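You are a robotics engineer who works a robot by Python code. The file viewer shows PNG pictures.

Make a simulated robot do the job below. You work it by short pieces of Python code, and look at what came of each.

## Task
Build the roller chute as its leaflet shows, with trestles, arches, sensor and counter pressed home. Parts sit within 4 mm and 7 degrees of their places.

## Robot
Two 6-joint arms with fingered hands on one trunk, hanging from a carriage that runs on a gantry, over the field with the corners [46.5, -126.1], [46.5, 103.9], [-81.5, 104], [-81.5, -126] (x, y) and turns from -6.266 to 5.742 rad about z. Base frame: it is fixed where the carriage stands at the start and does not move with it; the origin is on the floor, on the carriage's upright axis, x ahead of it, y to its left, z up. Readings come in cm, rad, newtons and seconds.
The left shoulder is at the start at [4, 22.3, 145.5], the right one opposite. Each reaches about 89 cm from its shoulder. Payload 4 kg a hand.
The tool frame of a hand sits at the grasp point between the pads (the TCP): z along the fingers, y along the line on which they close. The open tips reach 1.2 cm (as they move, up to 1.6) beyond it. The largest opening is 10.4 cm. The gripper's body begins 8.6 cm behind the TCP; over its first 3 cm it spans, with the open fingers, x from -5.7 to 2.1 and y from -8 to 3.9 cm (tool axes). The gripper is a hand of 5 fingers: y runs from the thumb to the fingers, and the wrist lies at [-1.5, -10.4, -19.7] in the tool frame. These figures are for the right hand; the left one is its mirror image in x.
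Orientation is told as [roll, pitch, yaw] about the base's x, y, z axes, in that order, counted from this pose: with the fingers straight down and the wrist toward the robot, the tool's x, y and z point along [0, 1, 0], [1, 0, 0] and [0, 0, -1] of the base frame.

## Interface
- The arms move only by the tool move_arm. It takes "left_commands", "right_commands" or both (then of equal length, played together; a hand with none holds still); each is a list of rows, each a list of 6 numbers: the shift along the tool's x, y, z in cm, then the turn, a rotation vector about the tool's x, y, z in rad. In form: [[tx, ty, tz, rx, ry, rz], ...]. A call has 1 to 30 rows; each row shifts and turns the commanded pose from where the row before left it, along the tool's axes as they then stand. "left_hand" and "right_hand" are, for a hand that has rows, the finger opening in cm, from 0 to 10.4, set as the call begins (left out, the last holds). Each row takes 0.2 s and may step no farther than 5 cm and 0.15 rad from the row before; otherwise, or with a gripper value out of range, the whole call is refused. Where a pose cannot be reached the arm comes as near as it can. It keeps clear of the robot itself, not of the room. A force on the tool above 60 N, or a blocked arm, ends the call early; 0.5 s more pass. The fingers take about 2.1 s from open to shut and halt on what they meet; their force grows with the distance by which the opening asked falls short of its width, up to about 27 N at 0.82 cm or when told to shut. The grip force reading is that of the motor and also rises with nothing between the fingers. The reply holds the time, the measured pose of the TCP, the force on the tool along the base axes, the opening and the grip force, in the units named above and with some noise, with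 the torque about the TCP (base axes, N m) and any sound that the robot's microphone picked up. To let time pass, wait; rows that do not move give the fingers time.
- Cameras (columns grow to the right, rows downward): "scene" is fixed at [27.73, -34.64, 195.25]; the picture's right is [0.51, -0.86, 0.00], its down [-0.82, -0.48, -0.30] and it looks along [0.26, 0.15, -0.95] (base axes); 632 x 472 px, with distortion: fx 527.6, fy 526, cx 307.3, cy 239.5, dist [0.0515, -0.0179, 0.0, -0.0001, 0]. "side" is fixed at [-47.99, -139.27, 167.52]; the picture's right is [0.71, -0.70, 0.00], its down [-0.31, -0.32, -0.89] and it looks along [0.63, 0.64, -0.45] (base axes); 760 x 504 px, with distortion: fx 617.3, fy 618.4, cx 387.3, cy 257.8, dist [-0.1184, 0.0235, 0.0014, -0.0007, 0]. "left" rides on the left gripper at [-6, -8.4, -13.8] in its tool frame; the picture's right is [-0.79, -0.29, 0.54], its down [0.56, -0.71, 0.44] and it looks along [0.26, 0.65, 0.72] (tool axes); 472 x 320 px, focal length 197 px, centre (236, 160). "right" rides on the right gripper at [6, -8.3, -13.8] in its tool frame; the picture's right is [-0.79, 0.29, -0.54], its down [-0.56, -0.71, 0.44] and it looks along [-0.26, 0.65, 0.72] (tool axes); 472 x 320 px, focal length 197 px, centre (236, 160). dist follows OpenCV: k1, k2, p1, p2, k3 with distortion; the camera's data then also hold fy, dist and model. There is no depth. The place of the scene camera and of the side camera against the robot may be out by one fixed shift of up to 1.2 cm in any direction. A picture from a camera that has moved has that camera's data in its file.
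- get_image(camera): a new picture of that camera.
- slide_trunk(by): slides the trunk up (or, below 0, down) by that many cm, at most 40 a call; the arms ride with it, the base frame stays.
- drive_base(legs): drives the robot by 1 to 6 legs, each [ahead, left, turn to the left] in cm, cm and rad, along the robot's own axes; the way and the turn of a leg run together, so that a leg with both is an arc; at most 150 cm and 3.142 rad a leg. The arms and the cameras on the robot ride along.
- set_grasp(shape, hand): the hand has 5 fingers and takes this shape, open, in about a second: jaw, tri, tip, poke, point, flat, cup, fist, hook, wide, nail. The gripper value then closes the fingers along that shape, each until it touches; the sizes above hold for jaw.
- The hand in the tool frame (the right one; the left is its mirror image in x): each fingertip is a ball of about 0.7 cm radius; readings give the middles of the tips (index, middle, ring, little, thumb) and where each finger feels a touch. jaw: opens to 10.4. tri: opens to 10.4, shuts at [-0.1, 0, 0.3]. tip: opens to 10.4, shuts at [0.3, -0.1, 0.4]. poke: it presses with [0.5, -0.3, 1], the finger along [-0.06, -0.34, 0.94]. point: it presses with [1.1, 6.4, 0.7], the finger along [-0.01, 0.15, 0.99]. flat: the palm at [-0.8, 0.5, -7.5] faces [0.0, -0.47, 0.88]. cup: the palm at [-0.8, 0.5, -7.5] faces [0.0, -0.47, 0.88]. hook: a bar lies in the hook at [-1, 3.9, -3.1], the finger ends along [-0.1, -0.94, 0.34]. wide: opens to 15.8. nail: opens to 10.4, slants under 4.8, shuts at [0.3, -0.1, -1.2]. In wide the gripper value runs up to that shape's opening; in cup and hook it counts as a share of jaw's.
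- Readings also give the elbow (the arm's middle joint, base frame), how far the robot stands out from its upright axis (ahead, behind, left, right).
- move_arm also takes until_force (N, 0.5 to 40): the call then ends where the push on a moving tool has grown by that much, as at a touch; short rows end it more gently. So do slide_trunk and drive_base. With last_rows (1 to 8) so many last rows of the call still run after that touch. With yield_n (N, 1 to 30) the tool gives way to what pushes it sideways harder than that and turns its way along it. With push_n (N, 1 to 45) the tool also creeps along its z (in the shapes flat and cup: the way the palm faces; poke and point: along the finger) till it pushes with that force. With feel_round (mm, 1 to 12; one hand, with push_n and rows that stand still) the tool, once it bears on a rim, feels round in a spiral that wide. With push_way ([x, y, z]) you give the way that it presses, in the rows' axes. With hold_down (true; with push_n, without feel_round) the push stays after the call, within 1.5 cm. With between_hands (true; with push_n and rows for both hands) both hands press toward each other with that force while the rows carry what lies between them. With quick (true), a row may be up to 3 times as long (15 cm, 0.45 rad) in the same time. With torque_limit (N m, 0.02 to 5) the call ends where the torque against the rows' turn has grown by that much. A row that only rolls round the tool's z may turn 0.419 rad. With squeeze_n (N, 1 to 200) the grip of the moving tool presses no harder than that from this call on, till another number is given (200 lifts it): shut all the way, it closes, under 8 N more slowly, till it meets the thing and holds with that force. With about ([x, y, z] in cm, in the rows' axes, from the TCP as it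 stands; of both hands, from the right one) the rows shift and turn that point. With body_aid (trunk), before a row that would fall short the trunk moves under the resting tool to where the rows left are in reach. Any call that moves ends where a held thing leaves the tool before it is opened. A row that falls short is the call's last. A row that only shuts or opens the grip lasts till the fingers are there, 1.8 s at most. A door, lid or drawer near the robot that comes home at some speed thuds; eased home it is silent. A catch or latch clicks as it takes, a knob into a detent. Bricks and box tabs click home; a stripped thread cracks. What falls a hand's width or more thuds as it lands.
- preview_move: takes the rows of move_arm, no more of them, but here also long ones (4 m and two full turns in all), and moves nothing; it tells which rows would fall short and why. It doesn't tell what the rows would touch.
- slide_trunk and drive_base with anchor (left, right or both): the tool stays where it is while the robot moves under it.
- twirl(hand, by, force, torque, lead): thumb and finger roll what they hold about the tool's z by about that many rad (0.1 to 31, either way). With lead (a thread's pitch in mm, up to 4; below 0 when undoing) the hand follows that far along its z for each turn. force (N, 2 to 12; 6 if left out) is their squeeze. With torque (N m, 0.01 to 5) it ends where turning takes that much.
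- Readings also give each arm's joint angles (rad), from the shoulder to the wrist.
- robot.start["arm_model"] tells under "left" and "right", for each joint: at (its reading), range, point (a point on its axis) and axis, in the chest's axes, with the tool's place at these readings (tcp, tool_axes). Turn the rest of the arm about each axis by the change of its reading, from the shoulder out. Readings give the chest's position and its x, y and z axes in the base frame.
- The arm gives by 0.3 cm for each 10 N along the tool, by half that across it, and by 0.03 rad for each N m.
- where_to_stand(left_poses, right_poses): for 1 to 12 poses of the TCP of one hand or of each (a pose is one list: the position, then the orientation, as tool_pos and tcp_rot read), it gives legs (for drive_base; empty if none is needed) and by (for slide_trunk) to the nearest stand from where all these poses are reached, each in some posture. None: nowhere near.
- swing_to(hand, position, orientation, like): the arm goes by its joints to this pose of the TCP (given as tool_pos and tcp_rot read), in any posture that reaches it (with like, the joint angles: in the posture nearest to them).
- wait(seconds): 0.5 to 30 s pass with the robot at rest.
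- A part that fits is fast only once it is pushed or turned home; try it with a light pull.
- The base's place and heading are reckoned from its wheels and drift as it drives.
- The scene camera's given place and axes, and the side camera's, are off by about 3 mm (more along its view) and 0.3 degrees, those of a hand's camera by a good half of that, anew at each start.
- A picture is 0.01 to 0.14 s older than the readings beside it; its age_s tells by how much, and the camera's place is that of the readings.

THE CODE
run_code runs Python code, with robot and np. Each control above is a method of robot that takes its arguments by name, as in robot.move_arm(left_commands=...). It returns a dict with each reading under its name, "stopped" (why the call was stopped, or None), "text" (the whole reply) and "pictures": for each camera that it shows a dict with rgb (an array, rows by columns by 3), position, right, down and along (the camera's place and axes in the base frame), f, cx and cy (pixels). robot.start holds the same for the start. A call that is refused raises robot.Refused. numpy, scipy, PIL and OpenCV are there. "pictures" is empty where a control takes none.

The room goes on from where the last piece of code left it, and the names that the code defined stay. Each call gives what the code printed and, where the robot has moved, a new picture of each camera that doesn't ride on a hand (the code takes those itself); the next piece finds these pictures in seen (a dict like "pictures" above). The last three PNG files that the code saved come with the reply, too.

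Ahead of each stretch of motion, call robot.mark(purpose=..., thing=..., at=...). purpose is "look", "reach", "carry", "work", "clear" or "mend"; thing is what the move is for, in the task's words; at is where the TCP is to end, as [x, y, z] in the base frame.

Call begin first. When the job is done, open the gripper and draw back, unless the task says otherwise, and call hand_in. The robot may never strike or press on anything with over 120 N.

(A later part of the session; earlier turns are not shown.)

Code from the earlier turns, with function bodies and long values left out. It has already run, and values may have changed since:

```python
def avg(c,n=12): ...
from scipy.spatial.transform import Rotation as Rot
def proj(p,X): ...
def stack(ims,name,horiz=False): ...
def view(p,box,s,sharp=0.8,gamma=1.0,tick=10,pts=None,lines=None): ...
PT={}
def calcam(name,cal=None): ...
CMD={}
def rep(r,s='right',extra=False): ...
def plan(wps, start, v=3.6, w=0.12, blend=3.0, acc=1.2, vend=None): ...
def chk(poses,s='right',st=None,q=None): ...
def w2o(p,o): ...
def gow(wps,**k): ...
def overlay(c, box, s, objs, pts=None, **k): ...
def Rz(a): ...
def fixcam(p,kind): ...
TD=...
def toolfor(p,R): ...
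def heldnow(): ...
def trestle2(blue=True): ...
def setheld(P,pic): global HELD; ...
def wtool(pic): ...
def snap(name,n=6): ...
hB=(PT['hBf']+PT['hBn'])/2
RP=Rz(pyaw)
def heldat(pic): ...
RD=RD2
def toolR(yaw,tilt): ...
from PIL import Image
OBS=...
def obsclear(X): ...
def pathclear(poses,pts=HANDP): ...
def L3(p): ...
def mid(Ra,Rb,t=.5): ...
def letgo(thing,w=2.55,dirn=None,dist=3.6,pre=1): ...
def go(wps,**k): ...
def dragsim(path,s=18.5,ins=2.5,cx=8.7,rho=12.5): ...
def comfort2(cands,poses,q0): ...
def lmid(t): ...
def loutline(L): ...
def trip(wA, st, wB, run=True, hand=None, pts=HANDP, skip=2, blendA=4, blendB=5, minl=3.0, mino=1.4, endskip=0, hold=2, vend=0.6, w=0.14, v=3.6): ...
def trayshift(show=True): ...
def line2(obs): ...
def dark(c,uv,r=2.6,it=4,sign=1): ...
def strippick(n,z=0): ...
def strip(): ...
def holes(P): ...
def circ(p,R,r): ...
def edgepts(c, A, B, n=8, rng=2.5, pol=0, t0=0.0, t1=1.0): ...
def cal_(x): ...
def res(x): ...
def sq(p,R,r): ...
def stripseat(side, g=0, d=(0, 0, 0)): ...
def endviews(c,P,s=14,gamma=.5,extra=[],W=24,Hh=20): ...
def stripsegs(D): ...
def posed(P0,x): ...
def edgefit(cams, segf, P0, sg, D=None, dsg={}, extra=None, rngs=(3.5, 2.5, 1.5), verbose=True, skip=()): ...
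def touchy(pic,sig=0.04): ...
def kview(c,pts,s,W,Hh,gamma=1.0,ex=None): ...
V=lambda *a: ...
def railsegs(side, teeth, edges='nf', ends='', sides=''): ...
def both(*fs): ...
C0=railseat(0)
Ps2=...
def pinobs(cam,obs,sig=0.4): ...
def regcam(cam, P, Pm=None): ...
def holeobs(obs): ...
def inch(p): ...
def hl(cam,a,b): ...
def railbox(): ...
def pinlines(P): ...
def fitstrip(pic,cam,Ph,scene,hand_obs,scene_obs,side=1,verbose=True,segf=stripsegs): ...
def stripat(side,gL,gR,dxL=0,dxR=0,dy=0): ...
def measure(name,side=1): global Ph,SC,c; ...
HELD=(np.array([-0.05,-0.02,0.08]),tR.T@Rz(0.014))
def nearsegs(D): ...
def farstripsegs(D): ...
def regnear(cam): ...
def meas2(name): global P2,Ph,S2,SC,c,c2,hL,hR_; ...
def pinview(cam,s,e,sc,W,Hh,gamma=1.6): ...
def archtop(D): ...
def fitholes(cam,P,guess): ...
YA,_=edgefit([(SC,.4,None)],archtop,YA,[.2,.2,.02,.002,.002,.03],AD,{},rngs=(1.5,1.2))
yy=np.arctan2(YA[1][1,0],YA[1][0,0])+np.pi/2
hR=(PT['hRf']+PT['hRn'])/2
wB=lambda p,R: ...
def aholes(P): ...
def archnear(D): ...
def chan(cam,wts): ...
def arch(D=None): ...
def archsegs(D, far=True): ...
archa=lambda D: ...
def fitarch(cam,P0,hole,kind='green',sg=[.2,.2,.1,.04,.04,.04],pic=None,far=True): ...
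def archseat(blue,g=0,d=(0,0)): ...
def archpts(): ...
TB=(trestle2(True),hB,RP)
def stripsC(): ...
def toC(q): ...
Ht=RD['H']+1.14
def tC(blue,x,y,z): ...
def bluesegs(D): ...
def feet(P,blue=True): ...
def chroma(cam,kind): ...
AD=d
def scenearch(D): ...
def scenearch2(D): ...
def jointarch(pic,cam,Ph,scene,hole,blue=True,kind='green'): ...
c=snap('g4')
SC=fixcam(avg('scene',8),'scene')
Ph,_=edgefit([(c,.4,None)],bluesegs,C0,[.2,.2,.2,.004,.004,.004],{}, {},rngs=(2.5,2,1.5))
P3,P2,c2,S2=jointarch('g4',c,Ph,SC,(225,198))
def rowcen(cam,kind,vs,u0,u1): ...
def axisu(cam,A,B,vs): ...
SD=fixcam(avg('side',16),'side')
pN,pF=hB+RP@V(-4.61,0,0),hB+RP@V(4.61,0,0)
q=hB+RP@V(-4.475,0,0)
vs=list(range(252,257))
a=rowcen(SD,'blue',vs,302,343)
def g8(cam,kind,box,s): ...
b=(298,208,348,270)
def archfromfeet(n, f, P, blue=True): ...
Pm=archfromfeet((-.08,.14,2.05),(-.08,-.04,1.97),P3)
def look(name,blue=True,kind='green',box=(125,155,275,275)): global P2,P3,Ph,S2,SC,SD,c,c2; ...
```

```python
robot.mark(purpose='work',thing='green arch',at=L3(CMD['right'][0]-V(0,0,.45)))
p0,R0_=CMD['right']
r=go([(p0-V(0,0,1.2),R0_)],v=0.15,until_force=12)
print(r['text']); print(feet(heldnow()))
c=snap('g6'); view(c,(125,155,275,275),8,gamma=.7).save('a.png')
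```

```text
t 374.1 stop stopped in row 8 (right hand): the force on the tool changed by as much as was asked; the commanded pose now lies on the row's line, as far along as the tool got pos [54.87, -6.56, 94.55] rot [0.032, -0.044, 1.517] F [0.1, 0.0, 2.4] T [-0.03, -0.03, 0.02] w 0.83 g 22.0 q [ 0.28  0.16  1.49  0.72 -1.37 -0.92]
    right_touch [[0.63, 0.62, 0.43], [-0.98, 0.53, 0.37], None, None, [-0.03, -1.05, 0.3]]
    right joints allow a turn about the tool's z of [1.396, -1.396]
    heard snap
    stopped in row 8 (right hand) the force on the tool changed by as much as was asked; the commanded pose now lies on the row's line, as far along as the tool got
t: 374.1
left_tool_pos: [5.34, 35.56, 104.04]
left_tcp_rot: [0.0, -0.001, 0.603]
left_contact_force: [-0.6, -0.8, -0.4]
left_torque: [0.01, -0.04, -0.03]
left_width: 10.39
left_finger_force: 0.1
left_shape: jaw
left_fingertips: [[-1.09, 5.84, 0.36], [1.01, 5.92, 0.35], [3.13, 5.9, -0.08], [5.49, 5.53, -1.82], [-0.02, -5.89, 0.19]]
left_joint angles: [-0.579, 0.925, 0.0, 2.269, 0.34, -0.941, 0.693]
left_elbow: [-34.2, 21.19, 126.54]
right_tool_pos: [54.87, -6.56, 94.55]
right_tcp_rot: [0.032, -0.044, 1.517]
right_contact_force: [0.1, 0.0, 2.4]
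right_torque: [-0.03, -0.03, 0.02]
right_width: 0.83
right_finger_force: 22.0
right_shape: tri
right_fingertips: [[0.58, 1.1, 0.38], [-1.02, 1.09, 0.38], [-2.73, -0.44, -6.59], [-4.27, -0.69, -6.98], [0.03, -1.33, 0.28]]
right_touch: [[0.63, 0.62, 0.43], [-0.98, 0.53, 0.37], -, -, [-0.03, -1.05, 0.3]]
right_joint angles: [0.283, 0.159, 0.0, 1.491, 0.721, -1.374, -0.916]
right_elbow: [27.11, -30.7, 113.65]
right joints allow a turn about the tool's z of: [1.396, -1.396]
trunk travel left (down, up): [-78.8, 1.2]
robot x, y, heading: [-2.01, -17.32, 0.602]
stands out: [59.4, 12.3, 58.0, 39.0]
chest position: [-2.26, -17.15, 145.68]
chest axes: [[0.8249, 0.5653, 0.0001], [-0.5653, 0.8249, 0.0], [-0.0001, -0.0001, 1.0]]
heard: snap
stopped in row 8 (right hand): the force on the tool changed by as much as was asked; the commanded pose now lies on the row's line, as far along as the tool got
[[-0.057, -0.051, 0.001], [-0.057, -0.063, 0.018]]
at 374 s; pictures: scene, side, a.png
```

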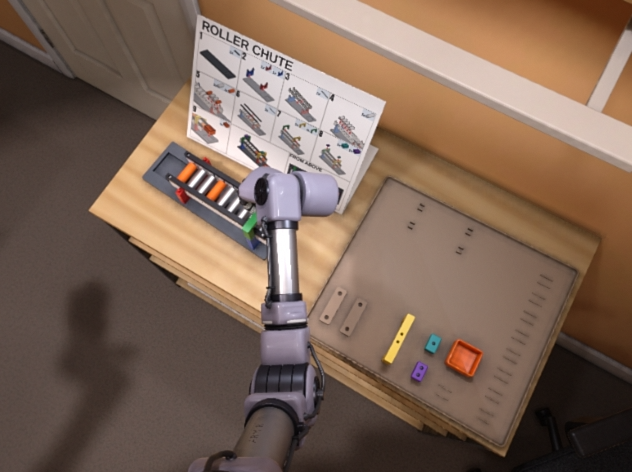

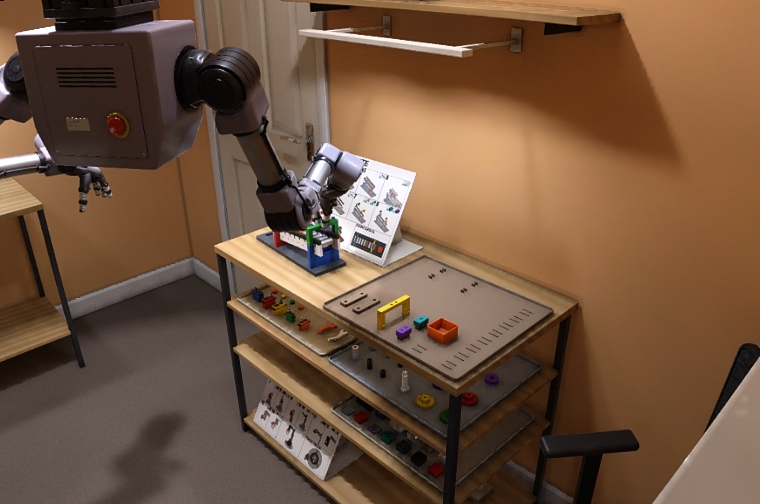

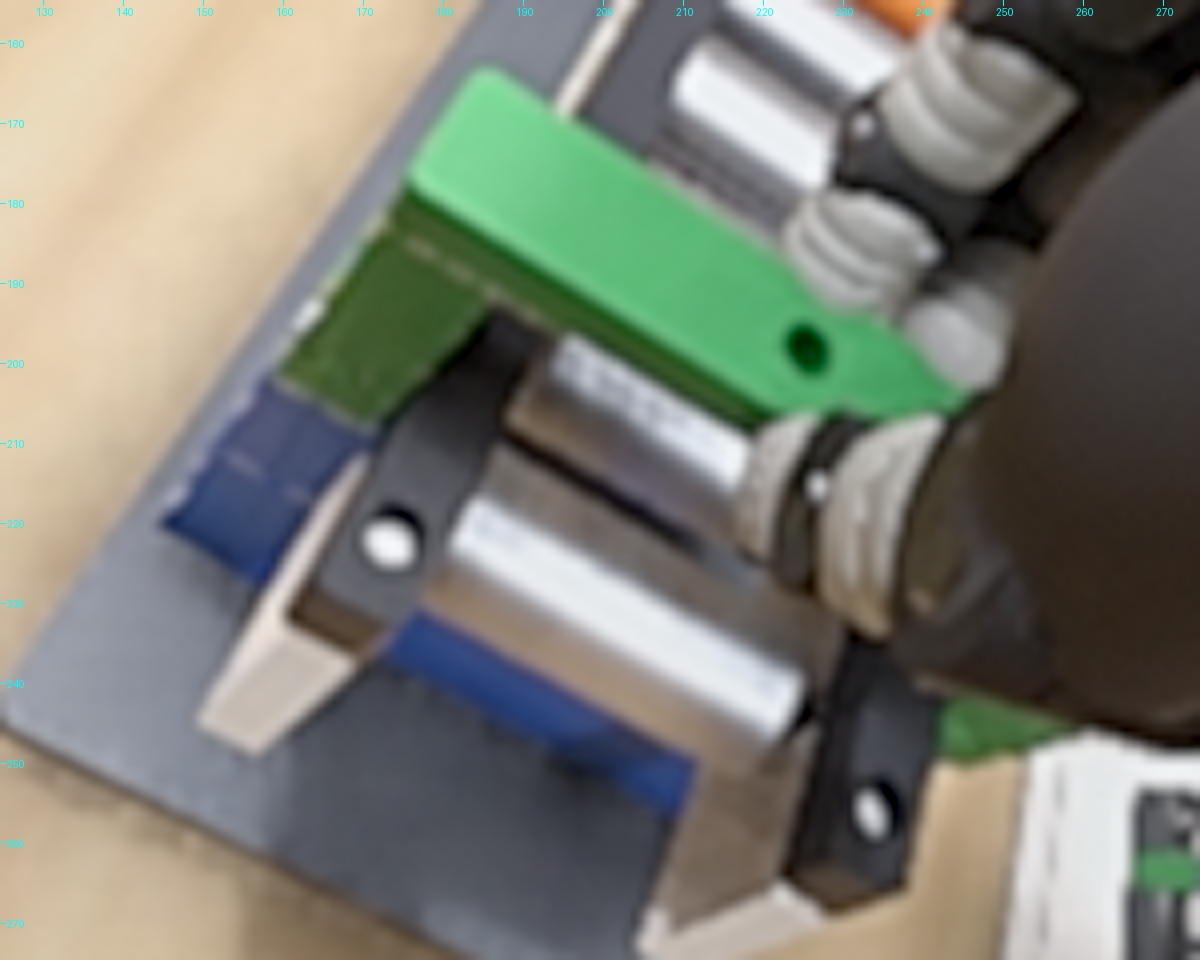

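```python
Ph,_=edgefit([(c,.4,None)],bluesegs,C0,[.2,.2,.12,.004,.004,.004],{}, {},rngs=(2.5,2,1.5)); SC=fixcam(avg('scene',8),'scene')
P3,P2,c2,S2=jointarch('g6',c,Ph,SC,(225,198)); print(Rot.from_matrix(archseat(True)[1].T@P2[1]).as_rotvec()); G6=(P2,P3,Ph)
OBS['garch']=([49.6,-7.9,80],[60.7,-5.5,94.45])
YA=(YA[0],YA[1]@Rz(np.pi)) if YA[1][0,0]>0 else YA
Ry_=toolR(yy,0); yp=YA[0]+V(0,0,-0.07)-Ry_@V(-0.1,-0.2,0)
p0,R0_=CMD['right']; up=p0+V(0,0,3.6)
wps=[w2o([54,-12,99],mid(R0_,Ry_,.3)),w2o([50,-33,95],mid(R0_,Ry_,.8)),w2o(yp+[0,1.5,5.5],Ry_),w2o(yp+[0,0,2.8],Ry_)]
PA=plan(wps,(up,R0_),blend=5); Q,e=chk(PA+[w2o(yp,Ry_)]); print(len(PA),pathclear(PA),e,Q.min(0),Q.max(0),np.abs(np.diff(Q[:-1],axis=0)).max())
assert pathclear(PA)[0][0]>1.4 and e<.2
letgo('green arch',w=3.1,dirn=up-p0,dist=3.6,pre=2)
robot.mark(purpose='reach',thing='yellow arch',at=L3(w2o(yp,Ry_)[0]))
r=go(wps,blend=5,hold=2,vend=0.6)
c=snap('y1'); SC=fixcam(avg('scene',8),'scene'); SD=fixcam(avg('side',12),'side')
overlay(c,(100,120,320,300),6,[(arch(),*YA)],gamma=.7).save('a.png')
stack([overlay(SD,(298,208,352,270),14,[(arch(),*archseat(True))],gamma=.7),overlay(regcam(SC,Ps2),(232,180,292,252),12,[(arch(),*archseat(True))],gamma=.8)],'b.png',True)
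```

```text
0so:6 0.14/0.66 0si:8 0.13/0.18 0si2:3 0.27/0.83 0se:3 0.05/0.15 0fi:2 0.51/0.02 0fe:1 -1.29/0.00 0fo:2 0.21/0.09 0rv:3 0.12/0.01 0rn:2 0.92/0.46 0rb:2 0.13/0.00 0to:5 -0.28/0.30 0tb:3 -0.19/0.20
offset [-0.072, -0.074, 0.171, -0.006, -0.005, 0.002] sd [0.019, 0.024, 0.059, 0.003, 0.003, 0.002] {}
0b:6 0.24/0.30 0e:3 -0.19/0.06 0u:4 -0.13/0.43 0li:6 0.14/0.26 0lb:3 -0.13/0.05 0lo:3 -0.08/0.21 0fb:2 -0.52/0.49 0fo:3 -0.13/0.12 1a:8 -0.07/0.17
offset [0.032, 0.144, 0.325, 0.001, 0.013, -0.002] sd [0.014, 0.032, 0.055, 0.004, 0.004, 0.004] {}
0b:6 0.26/0.23 0e:3 -0.22/0.05 0u:4 -0.26/0.44 0li:6 0.22/0.30 0lb:3 -0.43/0.05 0lo:3 -0.21/0.21 0fb:2 -0.88/0.59 0fo:3 -0.21/0.17 1a:8 -0.26/0.08 2sL:4 0.89/0.11 2slo:4 -0.63/0.09 3sR:3 0.67/0.07 3sE:3 0.05/0.25
offset [-0.005, -0.083, -0.143, 0.004, 0.003, -0.007] sd [0.017, 0.035, 0.06, 0.005, 0.005, 0.004] {}
hand only [[0.049, -0.148, 0.048], [0.048, -0.2, 0.147]] joint [[0.071, -0.053, -0.107], [0.07, -0.172, 0.017]]
[-0.01  0.01 -0.01]
14 ((1.6, 'yellow'), np.float64(15.9)) 0.0005851633400673175 [-0.55  0.2   1.44  0.74 -1.46 -1.52] [ 0.27  1.11  1.85  1.81 -0.77 -0.82] 0.13801719345199315
t 377.0 stop None pos [54.89, -6.58, 98.09] rot [0.032, -0.042, 1.517] F [-0.2, 0.9, 0.6] T [-0.04, 0.03, 0.01] w 3.13 g 0.0 q [ 0.28  0.17  1.6   0.72 -1.46 -0.84]
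    right joints allow a turn about the tool's z of [1.222, -1.222]
t 380.3 stop None pos [48.08, -43.36, 88.81] rot [0.0, 0.001, 1.586] F [0.7, 1.0, 0.2] T [0.01, 0.03, 0.03] w 3.13 g 0.1 q [-0.5   1.04  1.55  1.81 -0.83 -1.47]
    right_mean force [-0.17, -0.31, 0.03]
    right joints allow a turn about the tool's z of [0.524, -1.571]
   err mm [ 0.48 -0.57  0.97] mrad [ 2.02 -0.06  0.15]
at 380 s; pictures: scene, side, a.png, b.png
```

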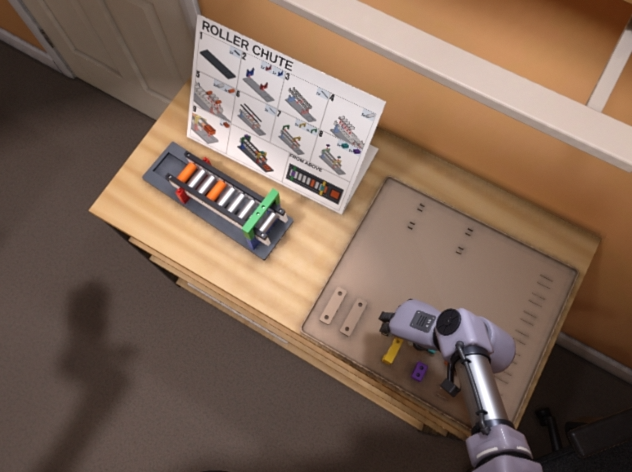

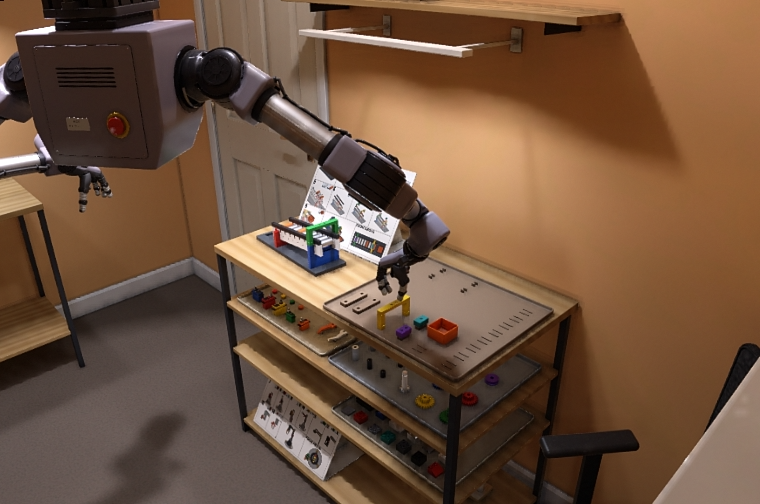

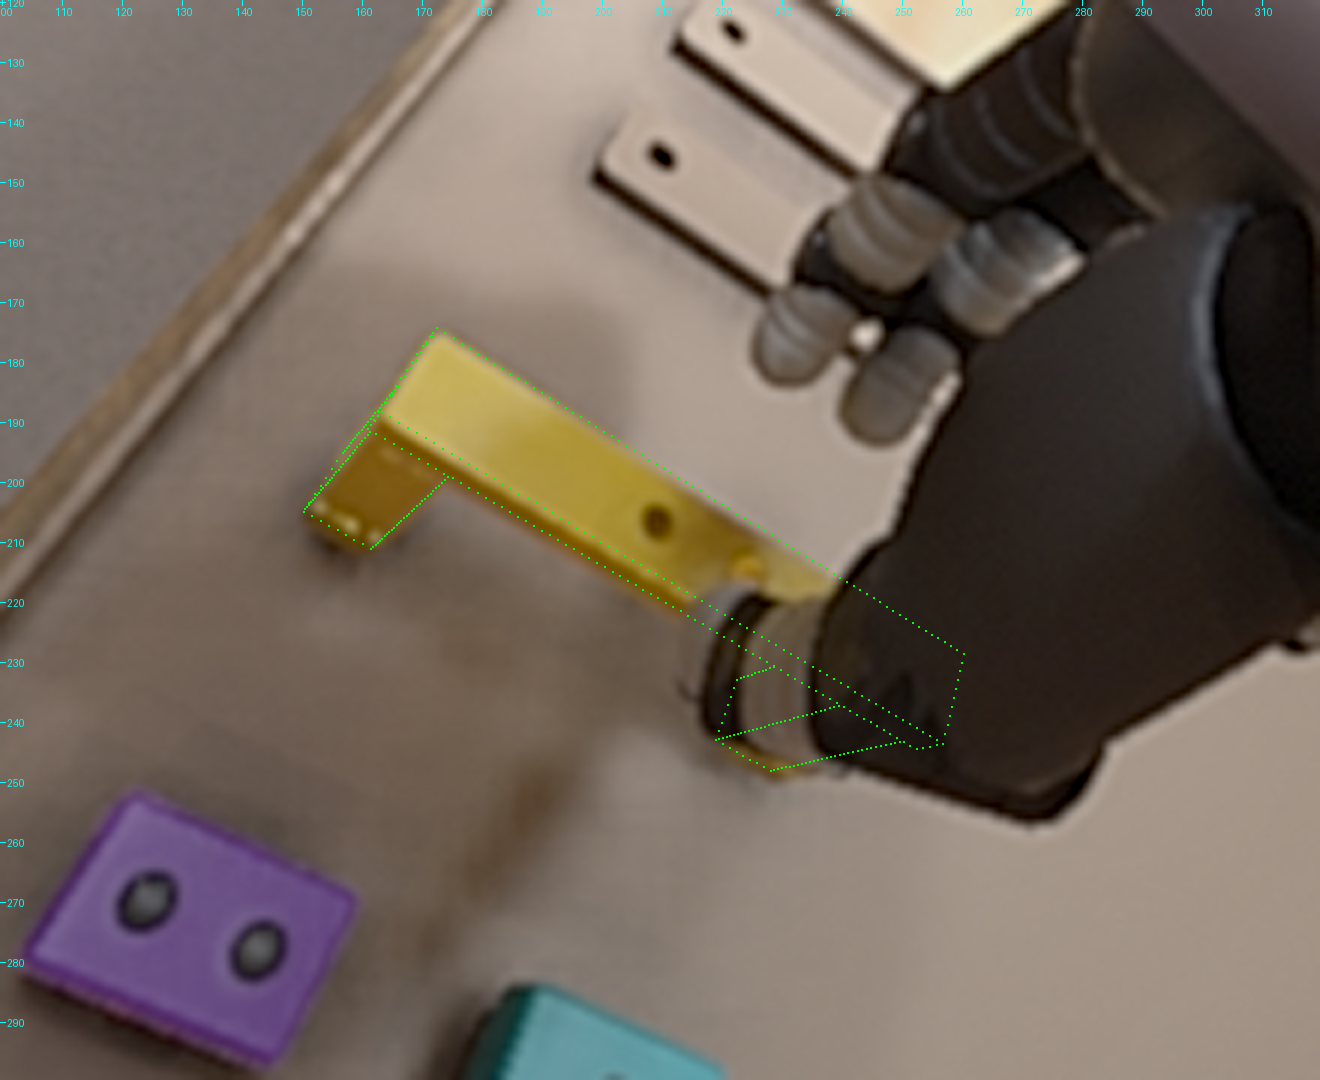

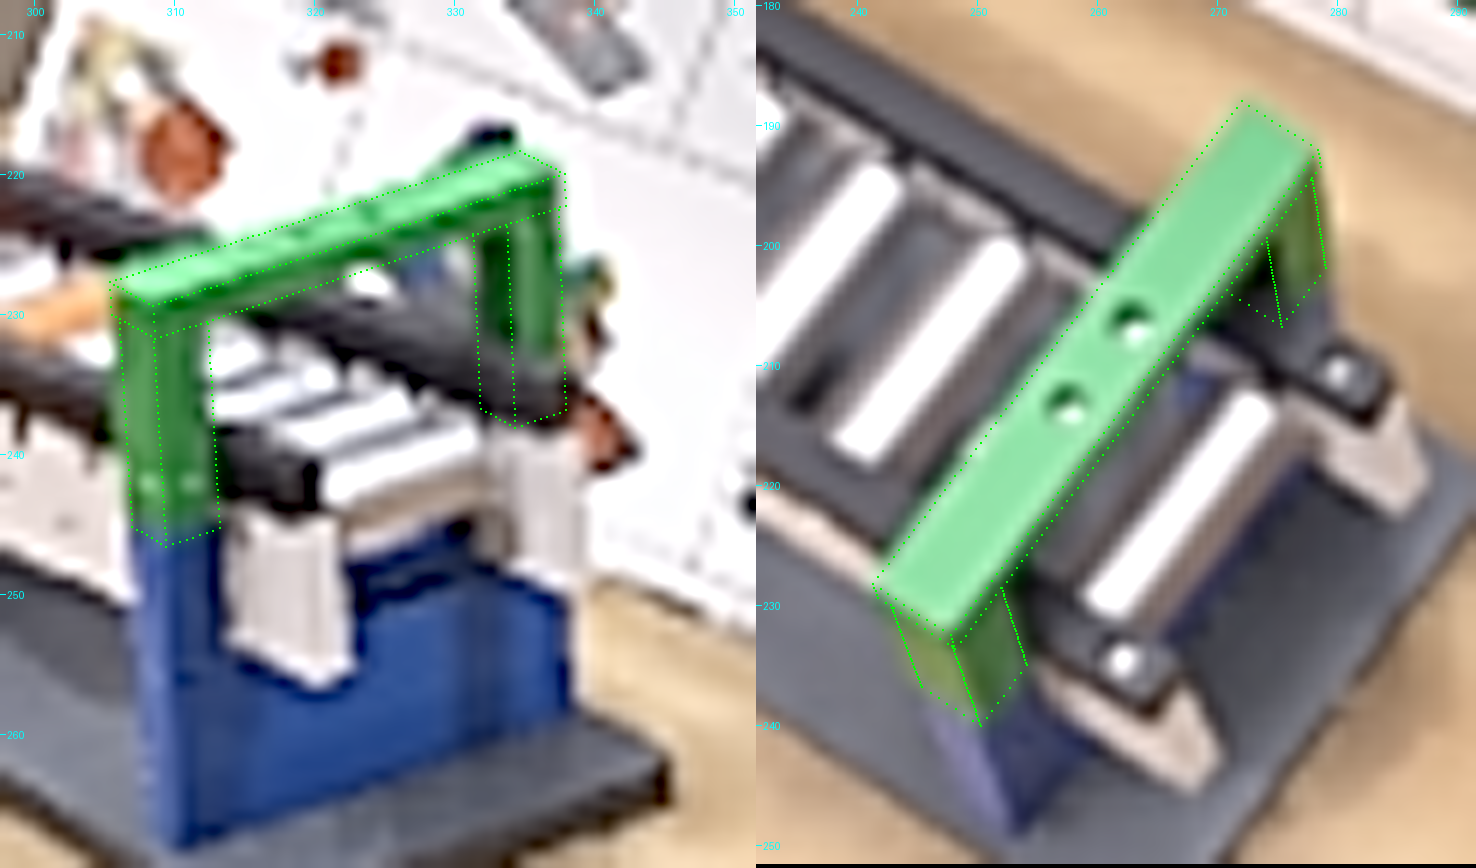

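```python
SCg=SC
y1_=dark(c,(209,206.7),4.2)
YB,_=edgefit([(chroma(c,'yellow'),.4,None),(chan(c,[1,1,0]),.4,archa)],lambda D:archsegs(D,False),YA,[.2,.2,.02,.002,.002,.02],AD,{},extra=lambda P,d:((proj(c,aholes(P)[0])[0]-y1_)/.4),rngs=(2.5,2,1.5))
yy=np.arctan2(YB[1][1,0],YB[1][0,0])%(2*np.pi)-np.pi/2; print(YB[0],yy)
assert np.linalg.norm(YB[0]-YA[0])<.4
Ry_=toolR(yy,0); yp=YB[0]+V(0,0,-0.1)-Ry_@V(-0.1,-0.2,0)
CMD['right']=w2o(*wtool('y1'))
r=gow([(yp,Ry_)],v=1.2,acc=.6,vend=.4,until_force=3)
r=robot.move_arm(right_commands=[[0]*6],right_hand=0.0,squeeze_n=22); rep(r); print(r['right_fingertips'])
assert r['right_touch'][0] and r['right_touch'][1] and r['right_touch'][4] and 0.7<r['right_width']<1.7
c=snap('y2',4); P=fitarch(c,YB,(225,199),'yellow',pic='y2'); setheld(P,'y2'); print(HELD)
overlay(c,(130,140,290,270),8,[(arch(),*P)],gamma=.7).save('a.png')
hov=toolfor(*archseat(False,2.3)); p0,R0_=CMD['right']; OBS.pop('yellow',None)
wps=[(p0+V(0.1,0.2,4.0),R0_),w2o([50,-31,97],mid(Ry_,hov[1],.3)),w2o([53.5,-12,103],mid(Ry_,hov[1],.6)),w2o([55.5,4,103],mid(Ry_,hov[1],.9)),w2o(hov[0]+[0,-0.5,3.0],hov[1]),w2o(*hov)]
PA=plan(wps,CMD['right'],blend=[2.5,5,5,5,2.5]); Q,e=chk(PA); print(len(PA),e,Q.min(0),Q.max(0),np.abs(np.diff(Q,axis=0)).max(),pathclear(PA,archpts()))
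print([obsclear(archpts()@R.T+p) for p,R in PA])
```

```text
0b:6 0.25/0.14 0e:3 -0.22/0.14 0u:5 0.39/0.19 0li:6 0.14/0.16 0lb:3 -0.08/0.15 0lo:3 -0.22/0.16 1a:8 -0.35/0.06
offset [-0.002, 0.086, 0.008, -0.0, -0.0, -0.002] sd [0.012, 0.023, 0.02, 0.002, 0.002, 0.006] {}
[ 48.17 -43.64  86.01] 1.582462297051197
t 382.0 stop None pos [47.99, -43.34, 85.8] rot [-0.001, -0.001, 1.586] F [0.2, -0.8, -0.1] T [0.0, -0.01, -0.06] w 3.13 g 0.1 q [-0.41  0.92  1.44  1.72 -0.91 -1.52]
    right joints allow a turn about the tool's z of [0.698, -1.745]
   err mm [-0.07  0.73 -1.05] mrad [ 2.92 -0.6   2.91]
t 383.3 stop None pos [47.98, -43.37, 85.81] rot [-0.001, -0.001, 1.586] F [-0.5, 0.1, 0.0] T [-0.01, 0.03, -0.03] w 1.21 g 22.4 q [-0.41  0.92  1.44  1.72 -0.91 -1.52]
    right_mean force [-0.13, -0.01, 0.33]
    right_touch [[0.63, 0.58, 0.41], [-1.0, 0.49, 0.42], None, None, [-0.05, -0.99, 0.27]]
    right joints allow a turn about the tool's z of [0.698, -1.745]
[[0.61, 1.01, 0.39], [-0.99, 1.09, 0.41], [-2.57, -0.72, -5.66], [-4.13, -0.85, -6.34], [0.0, -1.57, 0.31]]
0b:6 0.17/0.57 0e:3 -0.06/0.36 0u:4 -0.33/0.47 0li:6 -0.06/0.21 0lb:3 -0.63/0.28 0lo:3 -0.05/0.29 0fb:3 -1.34/0.07 0fo:3 -0.38/0.93 1a:8 0.08/0.76
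offset [0.001, 0.16, 0.19, -0.03, -0.009, 0.033] sd [0.016, 0.032, 0.06, 0.005, 0.005, 0.004] {}
(array([-0.11, -0.4 , -0.38]), array([[ 1.  , -0.03, -0.01],
       [-0.03, -1.  , -0.03],
       [-0.01,  0.03, -1.  ]]))
21 0.00018791338580088804 [-0.53 -0.19  0.68  0.29 -1.6  -1.49] [ 0.77  1.09  1.94  1.8  -0.77 -0.71] 0.21558723017870896 ((0.1, 'chuteL'), np.float64(8.3))
[(4.3, 'purple'), (4.9, 'purple'), (8.1, 'purple'), (11.6, 'purple'), (15.1, 'purple'), (18.1, 'chuteH'), (16.1, 'chuteH'), (13.8, 'chuteH'), (10.9, 'chuteH'), (8.5, 'chuteH'), (6.6, 'garch'), (4.1, 'garch'), (3.3, 'garch'), (3.3, 'garch'), (4.8, 'garch'), (6.5, 'chuteH'), (6.2, 'chuteM'), (4.4, 'chuteM'), (2.8, 'chuteM'), (1.3, 'chuteL'), (0.1, 'chuteL')]
at 383 s; pictures: scene, side, a.png
```

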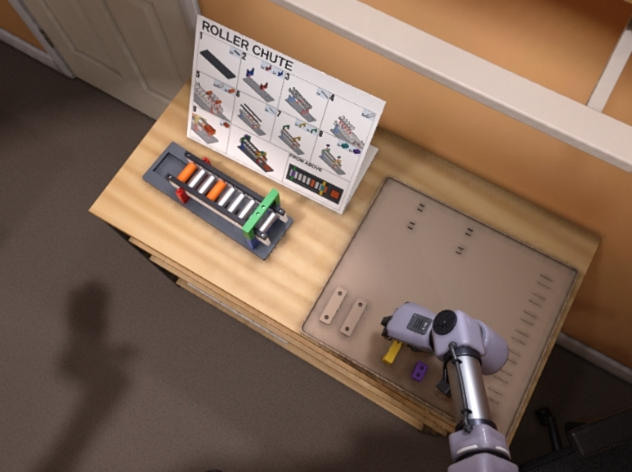

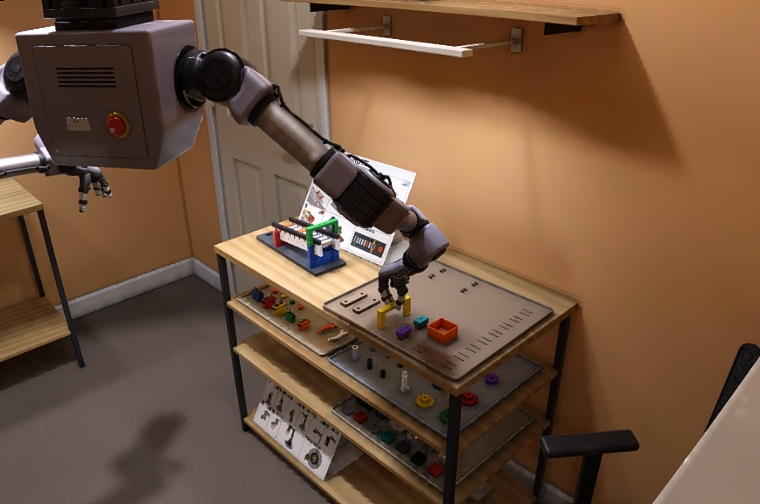

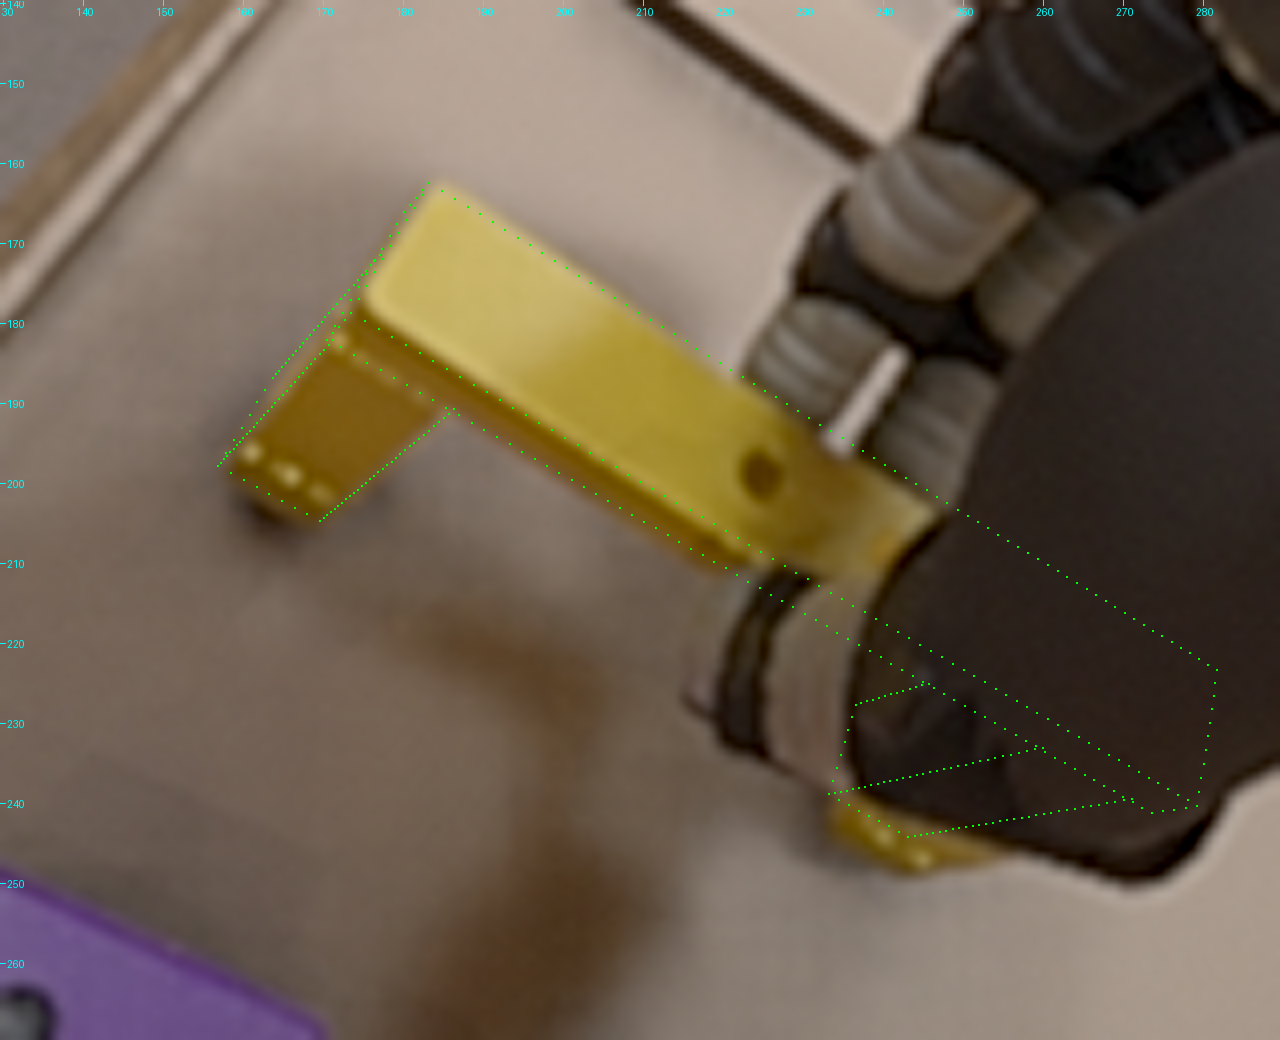

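```python
HELD=(V(-.15,-.35,-.15),np.diag([1.,-1,-1])); P=fitarch(c,heldat('y2'),(224.5,199),'yellow',pic='y2'); setheld(P,'y2'); print(HELD)
hov=toolfor(*archseat(False,2.3)); p0,R0_=CMD['right']
wps=[(p0+V(0.1,0.2,4.0),R0_),w2o([50,-31,97],mid(Ry_,hov[1],.3)),w2o([53.5,-12,102.5],mid(Ry_,hov[1],.6)),w2o([55.5,3,102.5],mid(Ry_,hov[1],.9)),w2o(hov[0]+[0,-0.5,3.0],hov[1]),w2o(*hov)]
robot.mark(purpose='carry',thing='yellow arch',at=L3(w2o(*toolfor(*archseat(False)))[0]))
r=go(wps,blend=[2.5,5,5,5,2.5],hold=3,vend=0.5)
c=snap('y3'); SC=fixcam(avg('scene',8),'scene'); SD=fixcam(avg('side',12),'side'); P0=heldat('y3'); TR=(trestle2(False),hR,RP)
overlay(c,(90,90,330,310),5,[(arch(),*P0),TR,(stripsC(),*C0)],gamma=.7).save('a.png')
stack([overlay(SD,(262,195,316,257),14,[(arch(),*P0),TR],gamma=.7),overlay(regcam(SC,Ps2),(160,135,220,207),12,[(arch(),*P0),TR],gamma=.8)],'b.png',True)
```

```text
0b:6 0.07/0.20 0e:3 -0.01/0.14 0u:5 -0.08/0.19 0li:6 -0.06/0.16 0lb:3 -0.12/0.20 0lo:3 -0.09/0.24 0fb:3 -0.20/0.16 0fo:3 -0.22/0.26 1a:8 -0.11/0.10
offset [0.031, 0.155, 0.183, -0.003, -0.002, -0.019] sd [0.015, 0.03, 0.058, 0.004, 0.005, 0.003] {}
(array([-0.12, -0.5 , -0.33]), array([[ 1.  ,  0.02, -0.  ],
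       [ 0.02, -1.  , -0.  ],
       [-0.  ,  0.  , -1.  ]]))
t 388.5 stop None pos [56.41, 13.32, 94.16] rot [-0.002, 0.005, 1.521] F [0.8, 0.4, -0.7] T [0.0, -0.02, 0.04] w 1.0 g 21.4 q [ 0.78 -0.18  0.66  0.39 -1.03 -0.96]
    right_mean force [-0.32, 0.0, -0.47]
    right_touch [[0.58, 0.56, 0.37], [-1.01, 0.63, 0.29], None, None, [0.0, -1.03, 0.29]]
    right joints allow a turn about the tool's z of [0.524, -0.175]
   err mm [-1.15  0.27 -2.41] mrad [-1.62  1.    1.34]
at 389 s; pictures: scene, side, a.png, b.png
```

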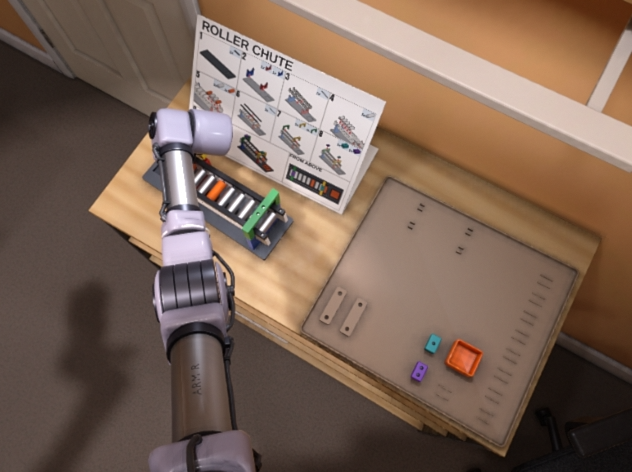

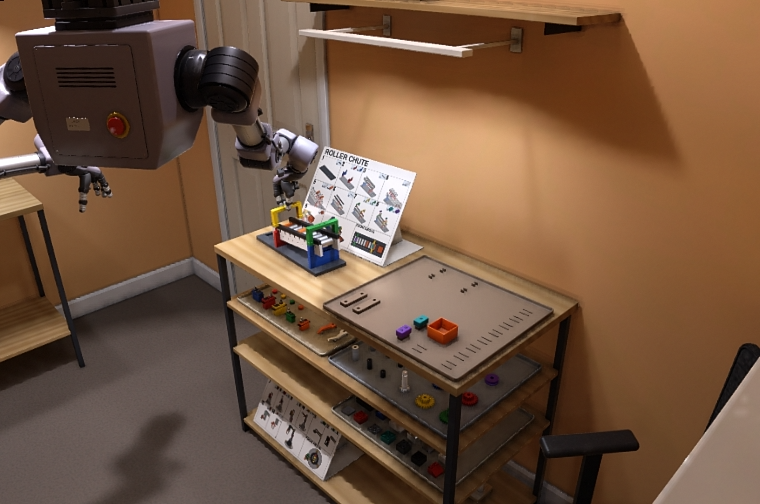

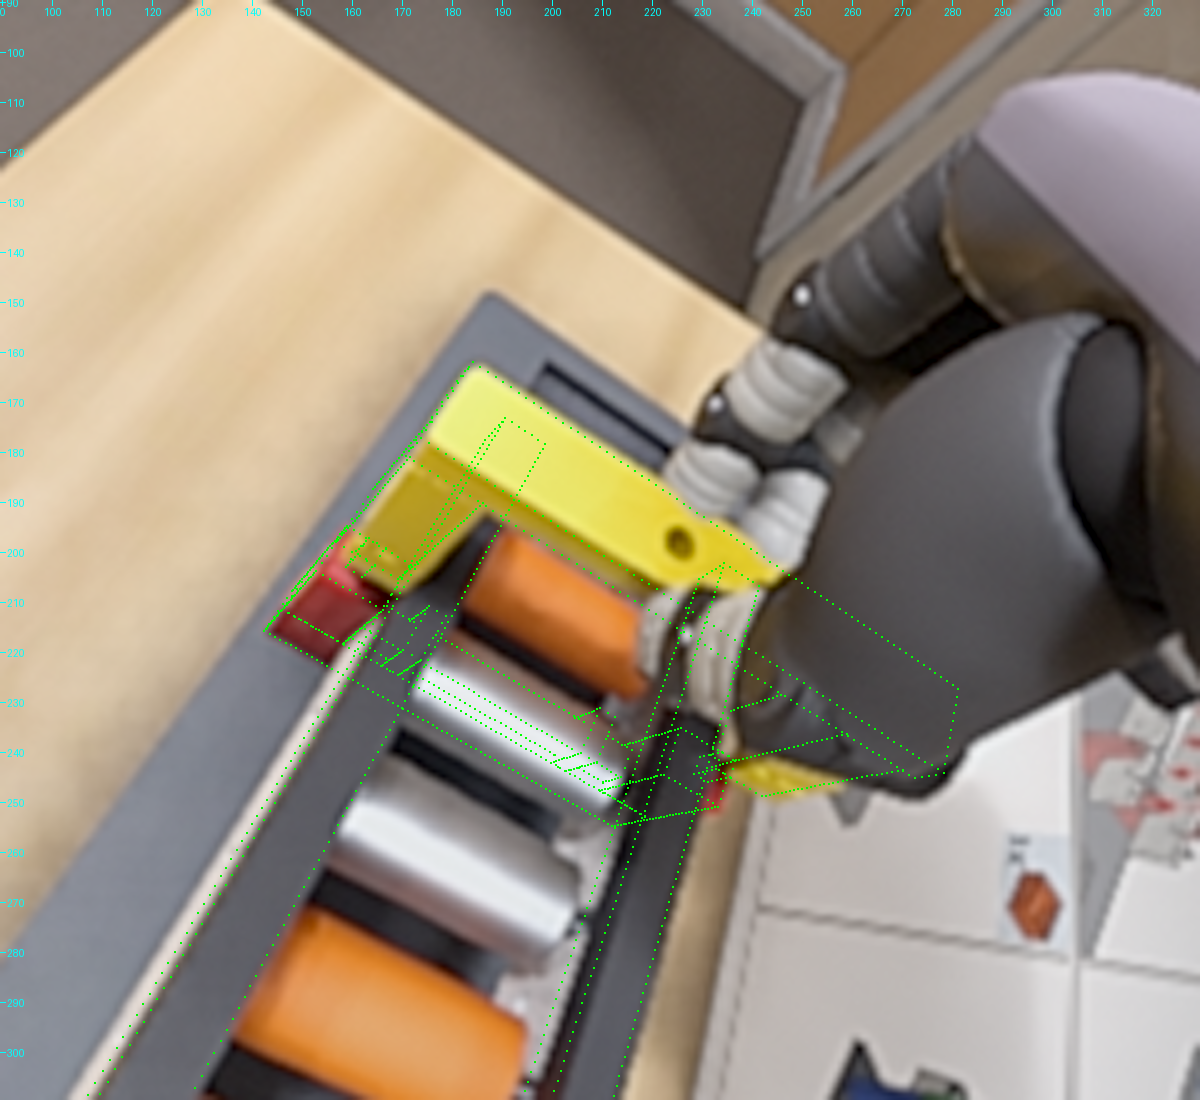

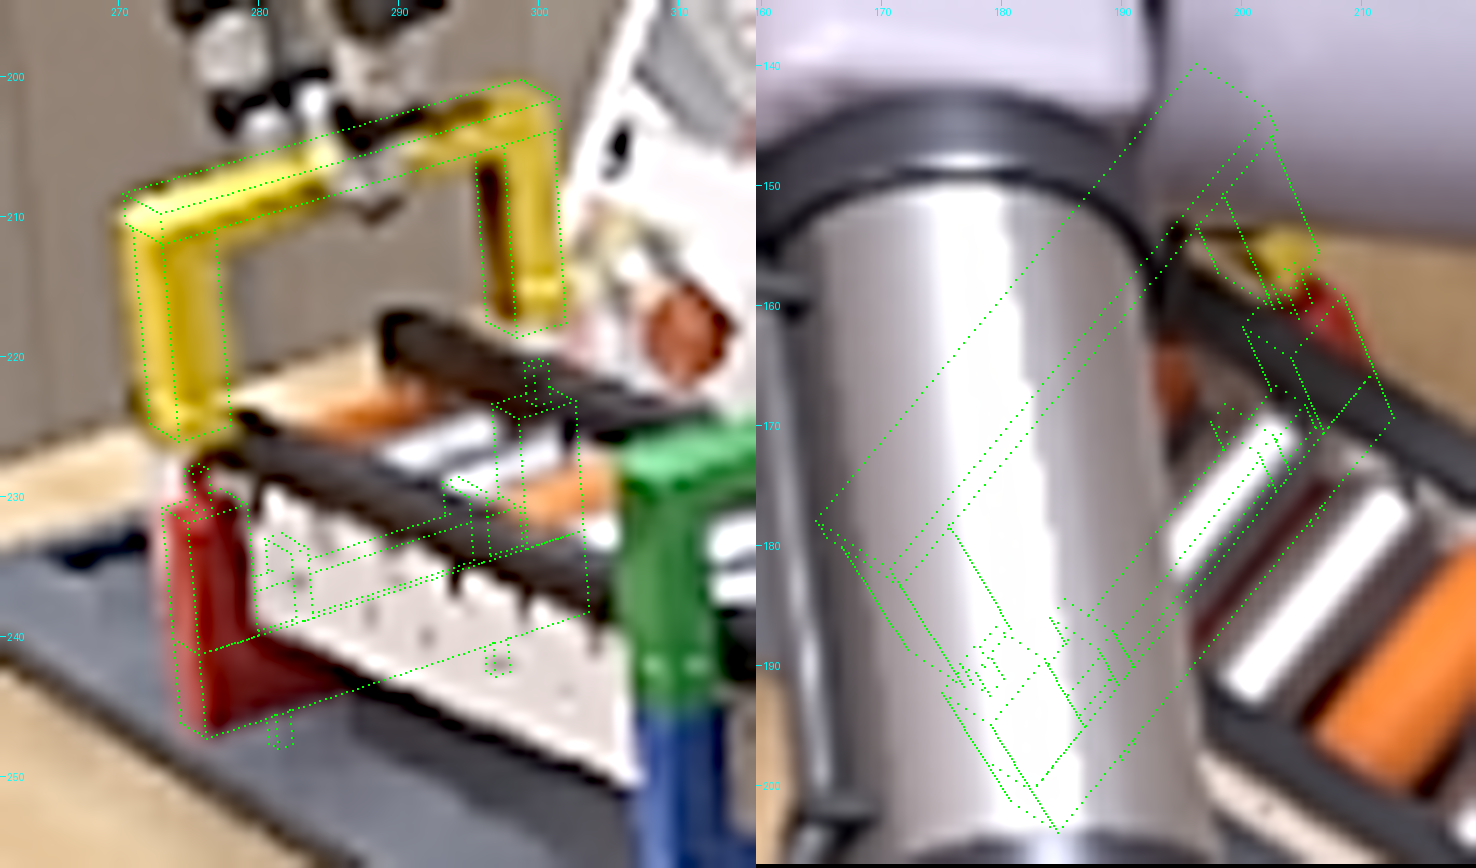

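```python
def postsegs(blue,top=True):
    Hb=TD['H']+(TD['dH'] if blue else 0); W,T=TD['W'],TD['T']
    S=[('to',tC(blue,-W,-T,.4),tC(blue,-W,-T,Hb-1.5),6),('tb',tC(blue,-W+.3,-T,0),tC(blue,-W+1.2,-T,0),3),('tf',tC(blue,W,-T,Hb-.9),tC(blue,W,-T,Hb-.3),2)]
    return lambda D:S
def stripsegs2(blue):
    y=tC(blue,0,0,0)[1]; a,b=(y-1.3,y-3.0) if blue else (y-1.3,y-9)
    S=[('so',V(-3.77,a-1,Ht),V(-3.77,b,Ht),6),('si',V(-2.67,a,Ht),V(-2.67,b,Ht),8),('fo',V(3.77,a,Ht),V(3.77,b,Ht),6),('fi',V(2.67,a,RD['H']),V(2.67,b,RD['H']),6)]
    plNL=PT['plNR']+(PT['plFL']-PT['plFR']); A,B=toC(PT['plNR']),toC(plNL)
    if not blue: S+=[('pe',B+(toC(PT['plFL'])-B)*.08,B+(toC(PT['plFL'])-B)*.4,5)]
    return lambda D:S
def regpost(cam,blue,sz=.08):
    P,_=edgefit([(chroma(cam,'blue' if blue else 'red'),.3,postsegs(blue)),(cam,.44,stripsegs2(blue))],None,C0,[.2,.2,sz,.003,.003,.004],{}, {},rngs=(2.5,2,1.5)); return P
def handfeet(pic,blue,kind,P0):
    cam=calcam(pic); Ph=regpost(cam,blue); P=fitarch(cam,P0,(225,198),kind,pic=pic); Rr=C0[1]@Ph[1].T; P2=(C0[0]+Rr@(P[0]-Ph[0]),Rr@P[1])
    print(pic,'unreg',feet(P,blue),'reg',feet(P2,blue),Rot.from_matrix(archseat(blue)[1].T@P2[1]).as_rotvec().round(3)); return P2,regcam(cam,Ph)
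sv=HELD; HELD=(V(-.2,-.28,-.23),np.array([[1,0,.04],[0,-1,.04],[.04,-.04,-1.]])); HELD=(HELD[0],Rot.from_matrix(HELD[1]).as_matrix())
handfeet('g6',True,'green',heldat('g6')); handfeet('g5',True,'green',heldat('g5')); handfeet('g4',True,'green',heldat('g4'))
HELD=sv
P2,c2=handfeet('y3',False,'yellow',posed(heldat('y3'),np.array([0,0,0,.03,.03,0])))
overlay(c2,(130,150,275,275),9,[(arch(),*P2),TR,(stripsC(),*C0)],gamma=.7).save('a.png')
```

```text
0to:1 -0.43/0.00 0tb:3 0.14/0.18 0tf:2 -0.23/0.06 1so:6 -0.21/0.53 1si:8 -0.25/0.42 1fo:4 0.06/0.14 1fi:4 0.22/0.17
offset [0.067, -0.204, 0.349, 0.0, -0.005, -0.012] sd [0.042, 0.026, 0.055, 0.003, 0.003, 0.003] {}
0b:6 0.16/0.31 0e:3 -0.08/0.06 0u:4 -0.10/0.37 0li:6 0.10/0.27 0lb:3 -0.15/0.05 0lo:3 -0.08/0.22 0fb:3 -0.60/0.73 0fo:3 -0.16/0.12 1a:8 -0.04/0.20
offset [0.012, 0.027, 0.065, 0.001, 0.008, -0.015] sd [0.014, 0.03, 0.052, 0.004, 0.004, 0.003] {}
g6 unreg [[-0.018, -0.217, 0.327], [-0.02, -0.219, 0.474]] reg [[0.047, -0.101, -0.013], [0.046, 0.001, 0.081]] [-0.    0.01  0.01]
0tb:3 0.12/0.27 0tf:2 -0.19/0.06 1so:6 -0.23/0.54 1si:7 -0.10/0.27 1fo:5 0.21/0.63 1fi:4 0.18/0.17
offset [0.003, -0.228, 0.49, -0.0, -0.001, -0.009] sd [0.045, 0.028, 0.06, 0.003, 0.003, 0.003] {}
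0b:6 0.20/0.15 0e:3 -0.14/0.05 0u:4 -0.13/0.41 0li:6 0.09/0.40 0lb:3 -0.08/0.01 0lo:3 0.06/0.21 0fb:3 -0.33/0.74 0fo:3 -0.07/0.15 1a:8 -0.08/0.10
offset [0.025, 0.01, 0.026, 0.006, 0.011, -0.017] sd [0.014, 0.03, 0.051, 0.004, 0.004, 0.003] {}
g5 unreg [[-0.071, -0.212, 0.683], [-0.073, -0.229, 0.853]] reg [[0.017, -0.075, 0.18], [0.016, -0.012, 0.333]] [0.   0.02 0.01]
0to:4 -0.01/0.86 0tb:3 0.08/0.16 0tf:2 -0.18/0.19 1so:4 -0.98/0.61 1si:7 0.18/0.28 1fo:4 0.07/0.69 1fi:2 0.38/0.18
offset [0.009, -0.132, 0.399, -0.001, -0.002, -0.005] sd [0.038, 0.027, 0.063, 0.003, 0.003, 0.003] {}
0b:6 0.07/0.46 0e:3 -0.12/0.01 0u:4 -0.48/0.10 0li:6 0.12/0.22 0lb:3 -0.03/0.32 0lo:3 -0.07/0.40 0fb:3 -0.15/0.18 0fo:3 -0.05/0.14 1a:8 0.10/0.11
offset [0.018, -0.001, -0.016, 0.002, -0.005, -0.006] sd [0.014, 0.03, 0.051, 0.004, 0.004, 0.003] {}
g4 unreg [[-0.12, -0.045, 2.357], [-0.12, -0.127, 2.285]] reg [[-0.069, 0.022, 1.953], [-0.07, -0.019, 1.855]] [ 0.   -0.01 -0.  ]
0to:6 0.24/0.40 0tb:3 0.14/0.01 0tf:1 -0.50/0.00 1so:6 -0.50/0.25 1si:6 0.80/0.41 1fo:4 -0.11/0.15 1fi:5 0.20/0.12 1pe:5 -0.17/0.04
offset [-0.085, -0.187, 0.471, -0.0, 0.001, -0.001] sd [0.021, 0.027, 0.046, 0.002, 0.002, 0.002] {}
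0b:6 0.30/0.13 0e:3 -0.13/0.17 0u:4 0.16/0.35 0li:6 0.60/0.20 0lb:3 -0.05/0.26 0lo:3 -0.91/0.47 0fb:3 -0.00/0.16 0fo:3 -0.03/0.33 1a:8 -0.21/0.08
offset [-0.015, -0.102, 0.121, 0.016, -0.0, 0.015] sd [0.014, 0.031, 0.054, 0.004, 0.005, 0.003] {}
y3 unreg [[0.061, -0.216, 2.056], [0.056, -0.062, 2.319]] reg [[0.132, -0.084, 1.568], [0.127, 0.08, 1.841]] [0.05 0.03 0.02]
at 389 s; pictures: a.png
```

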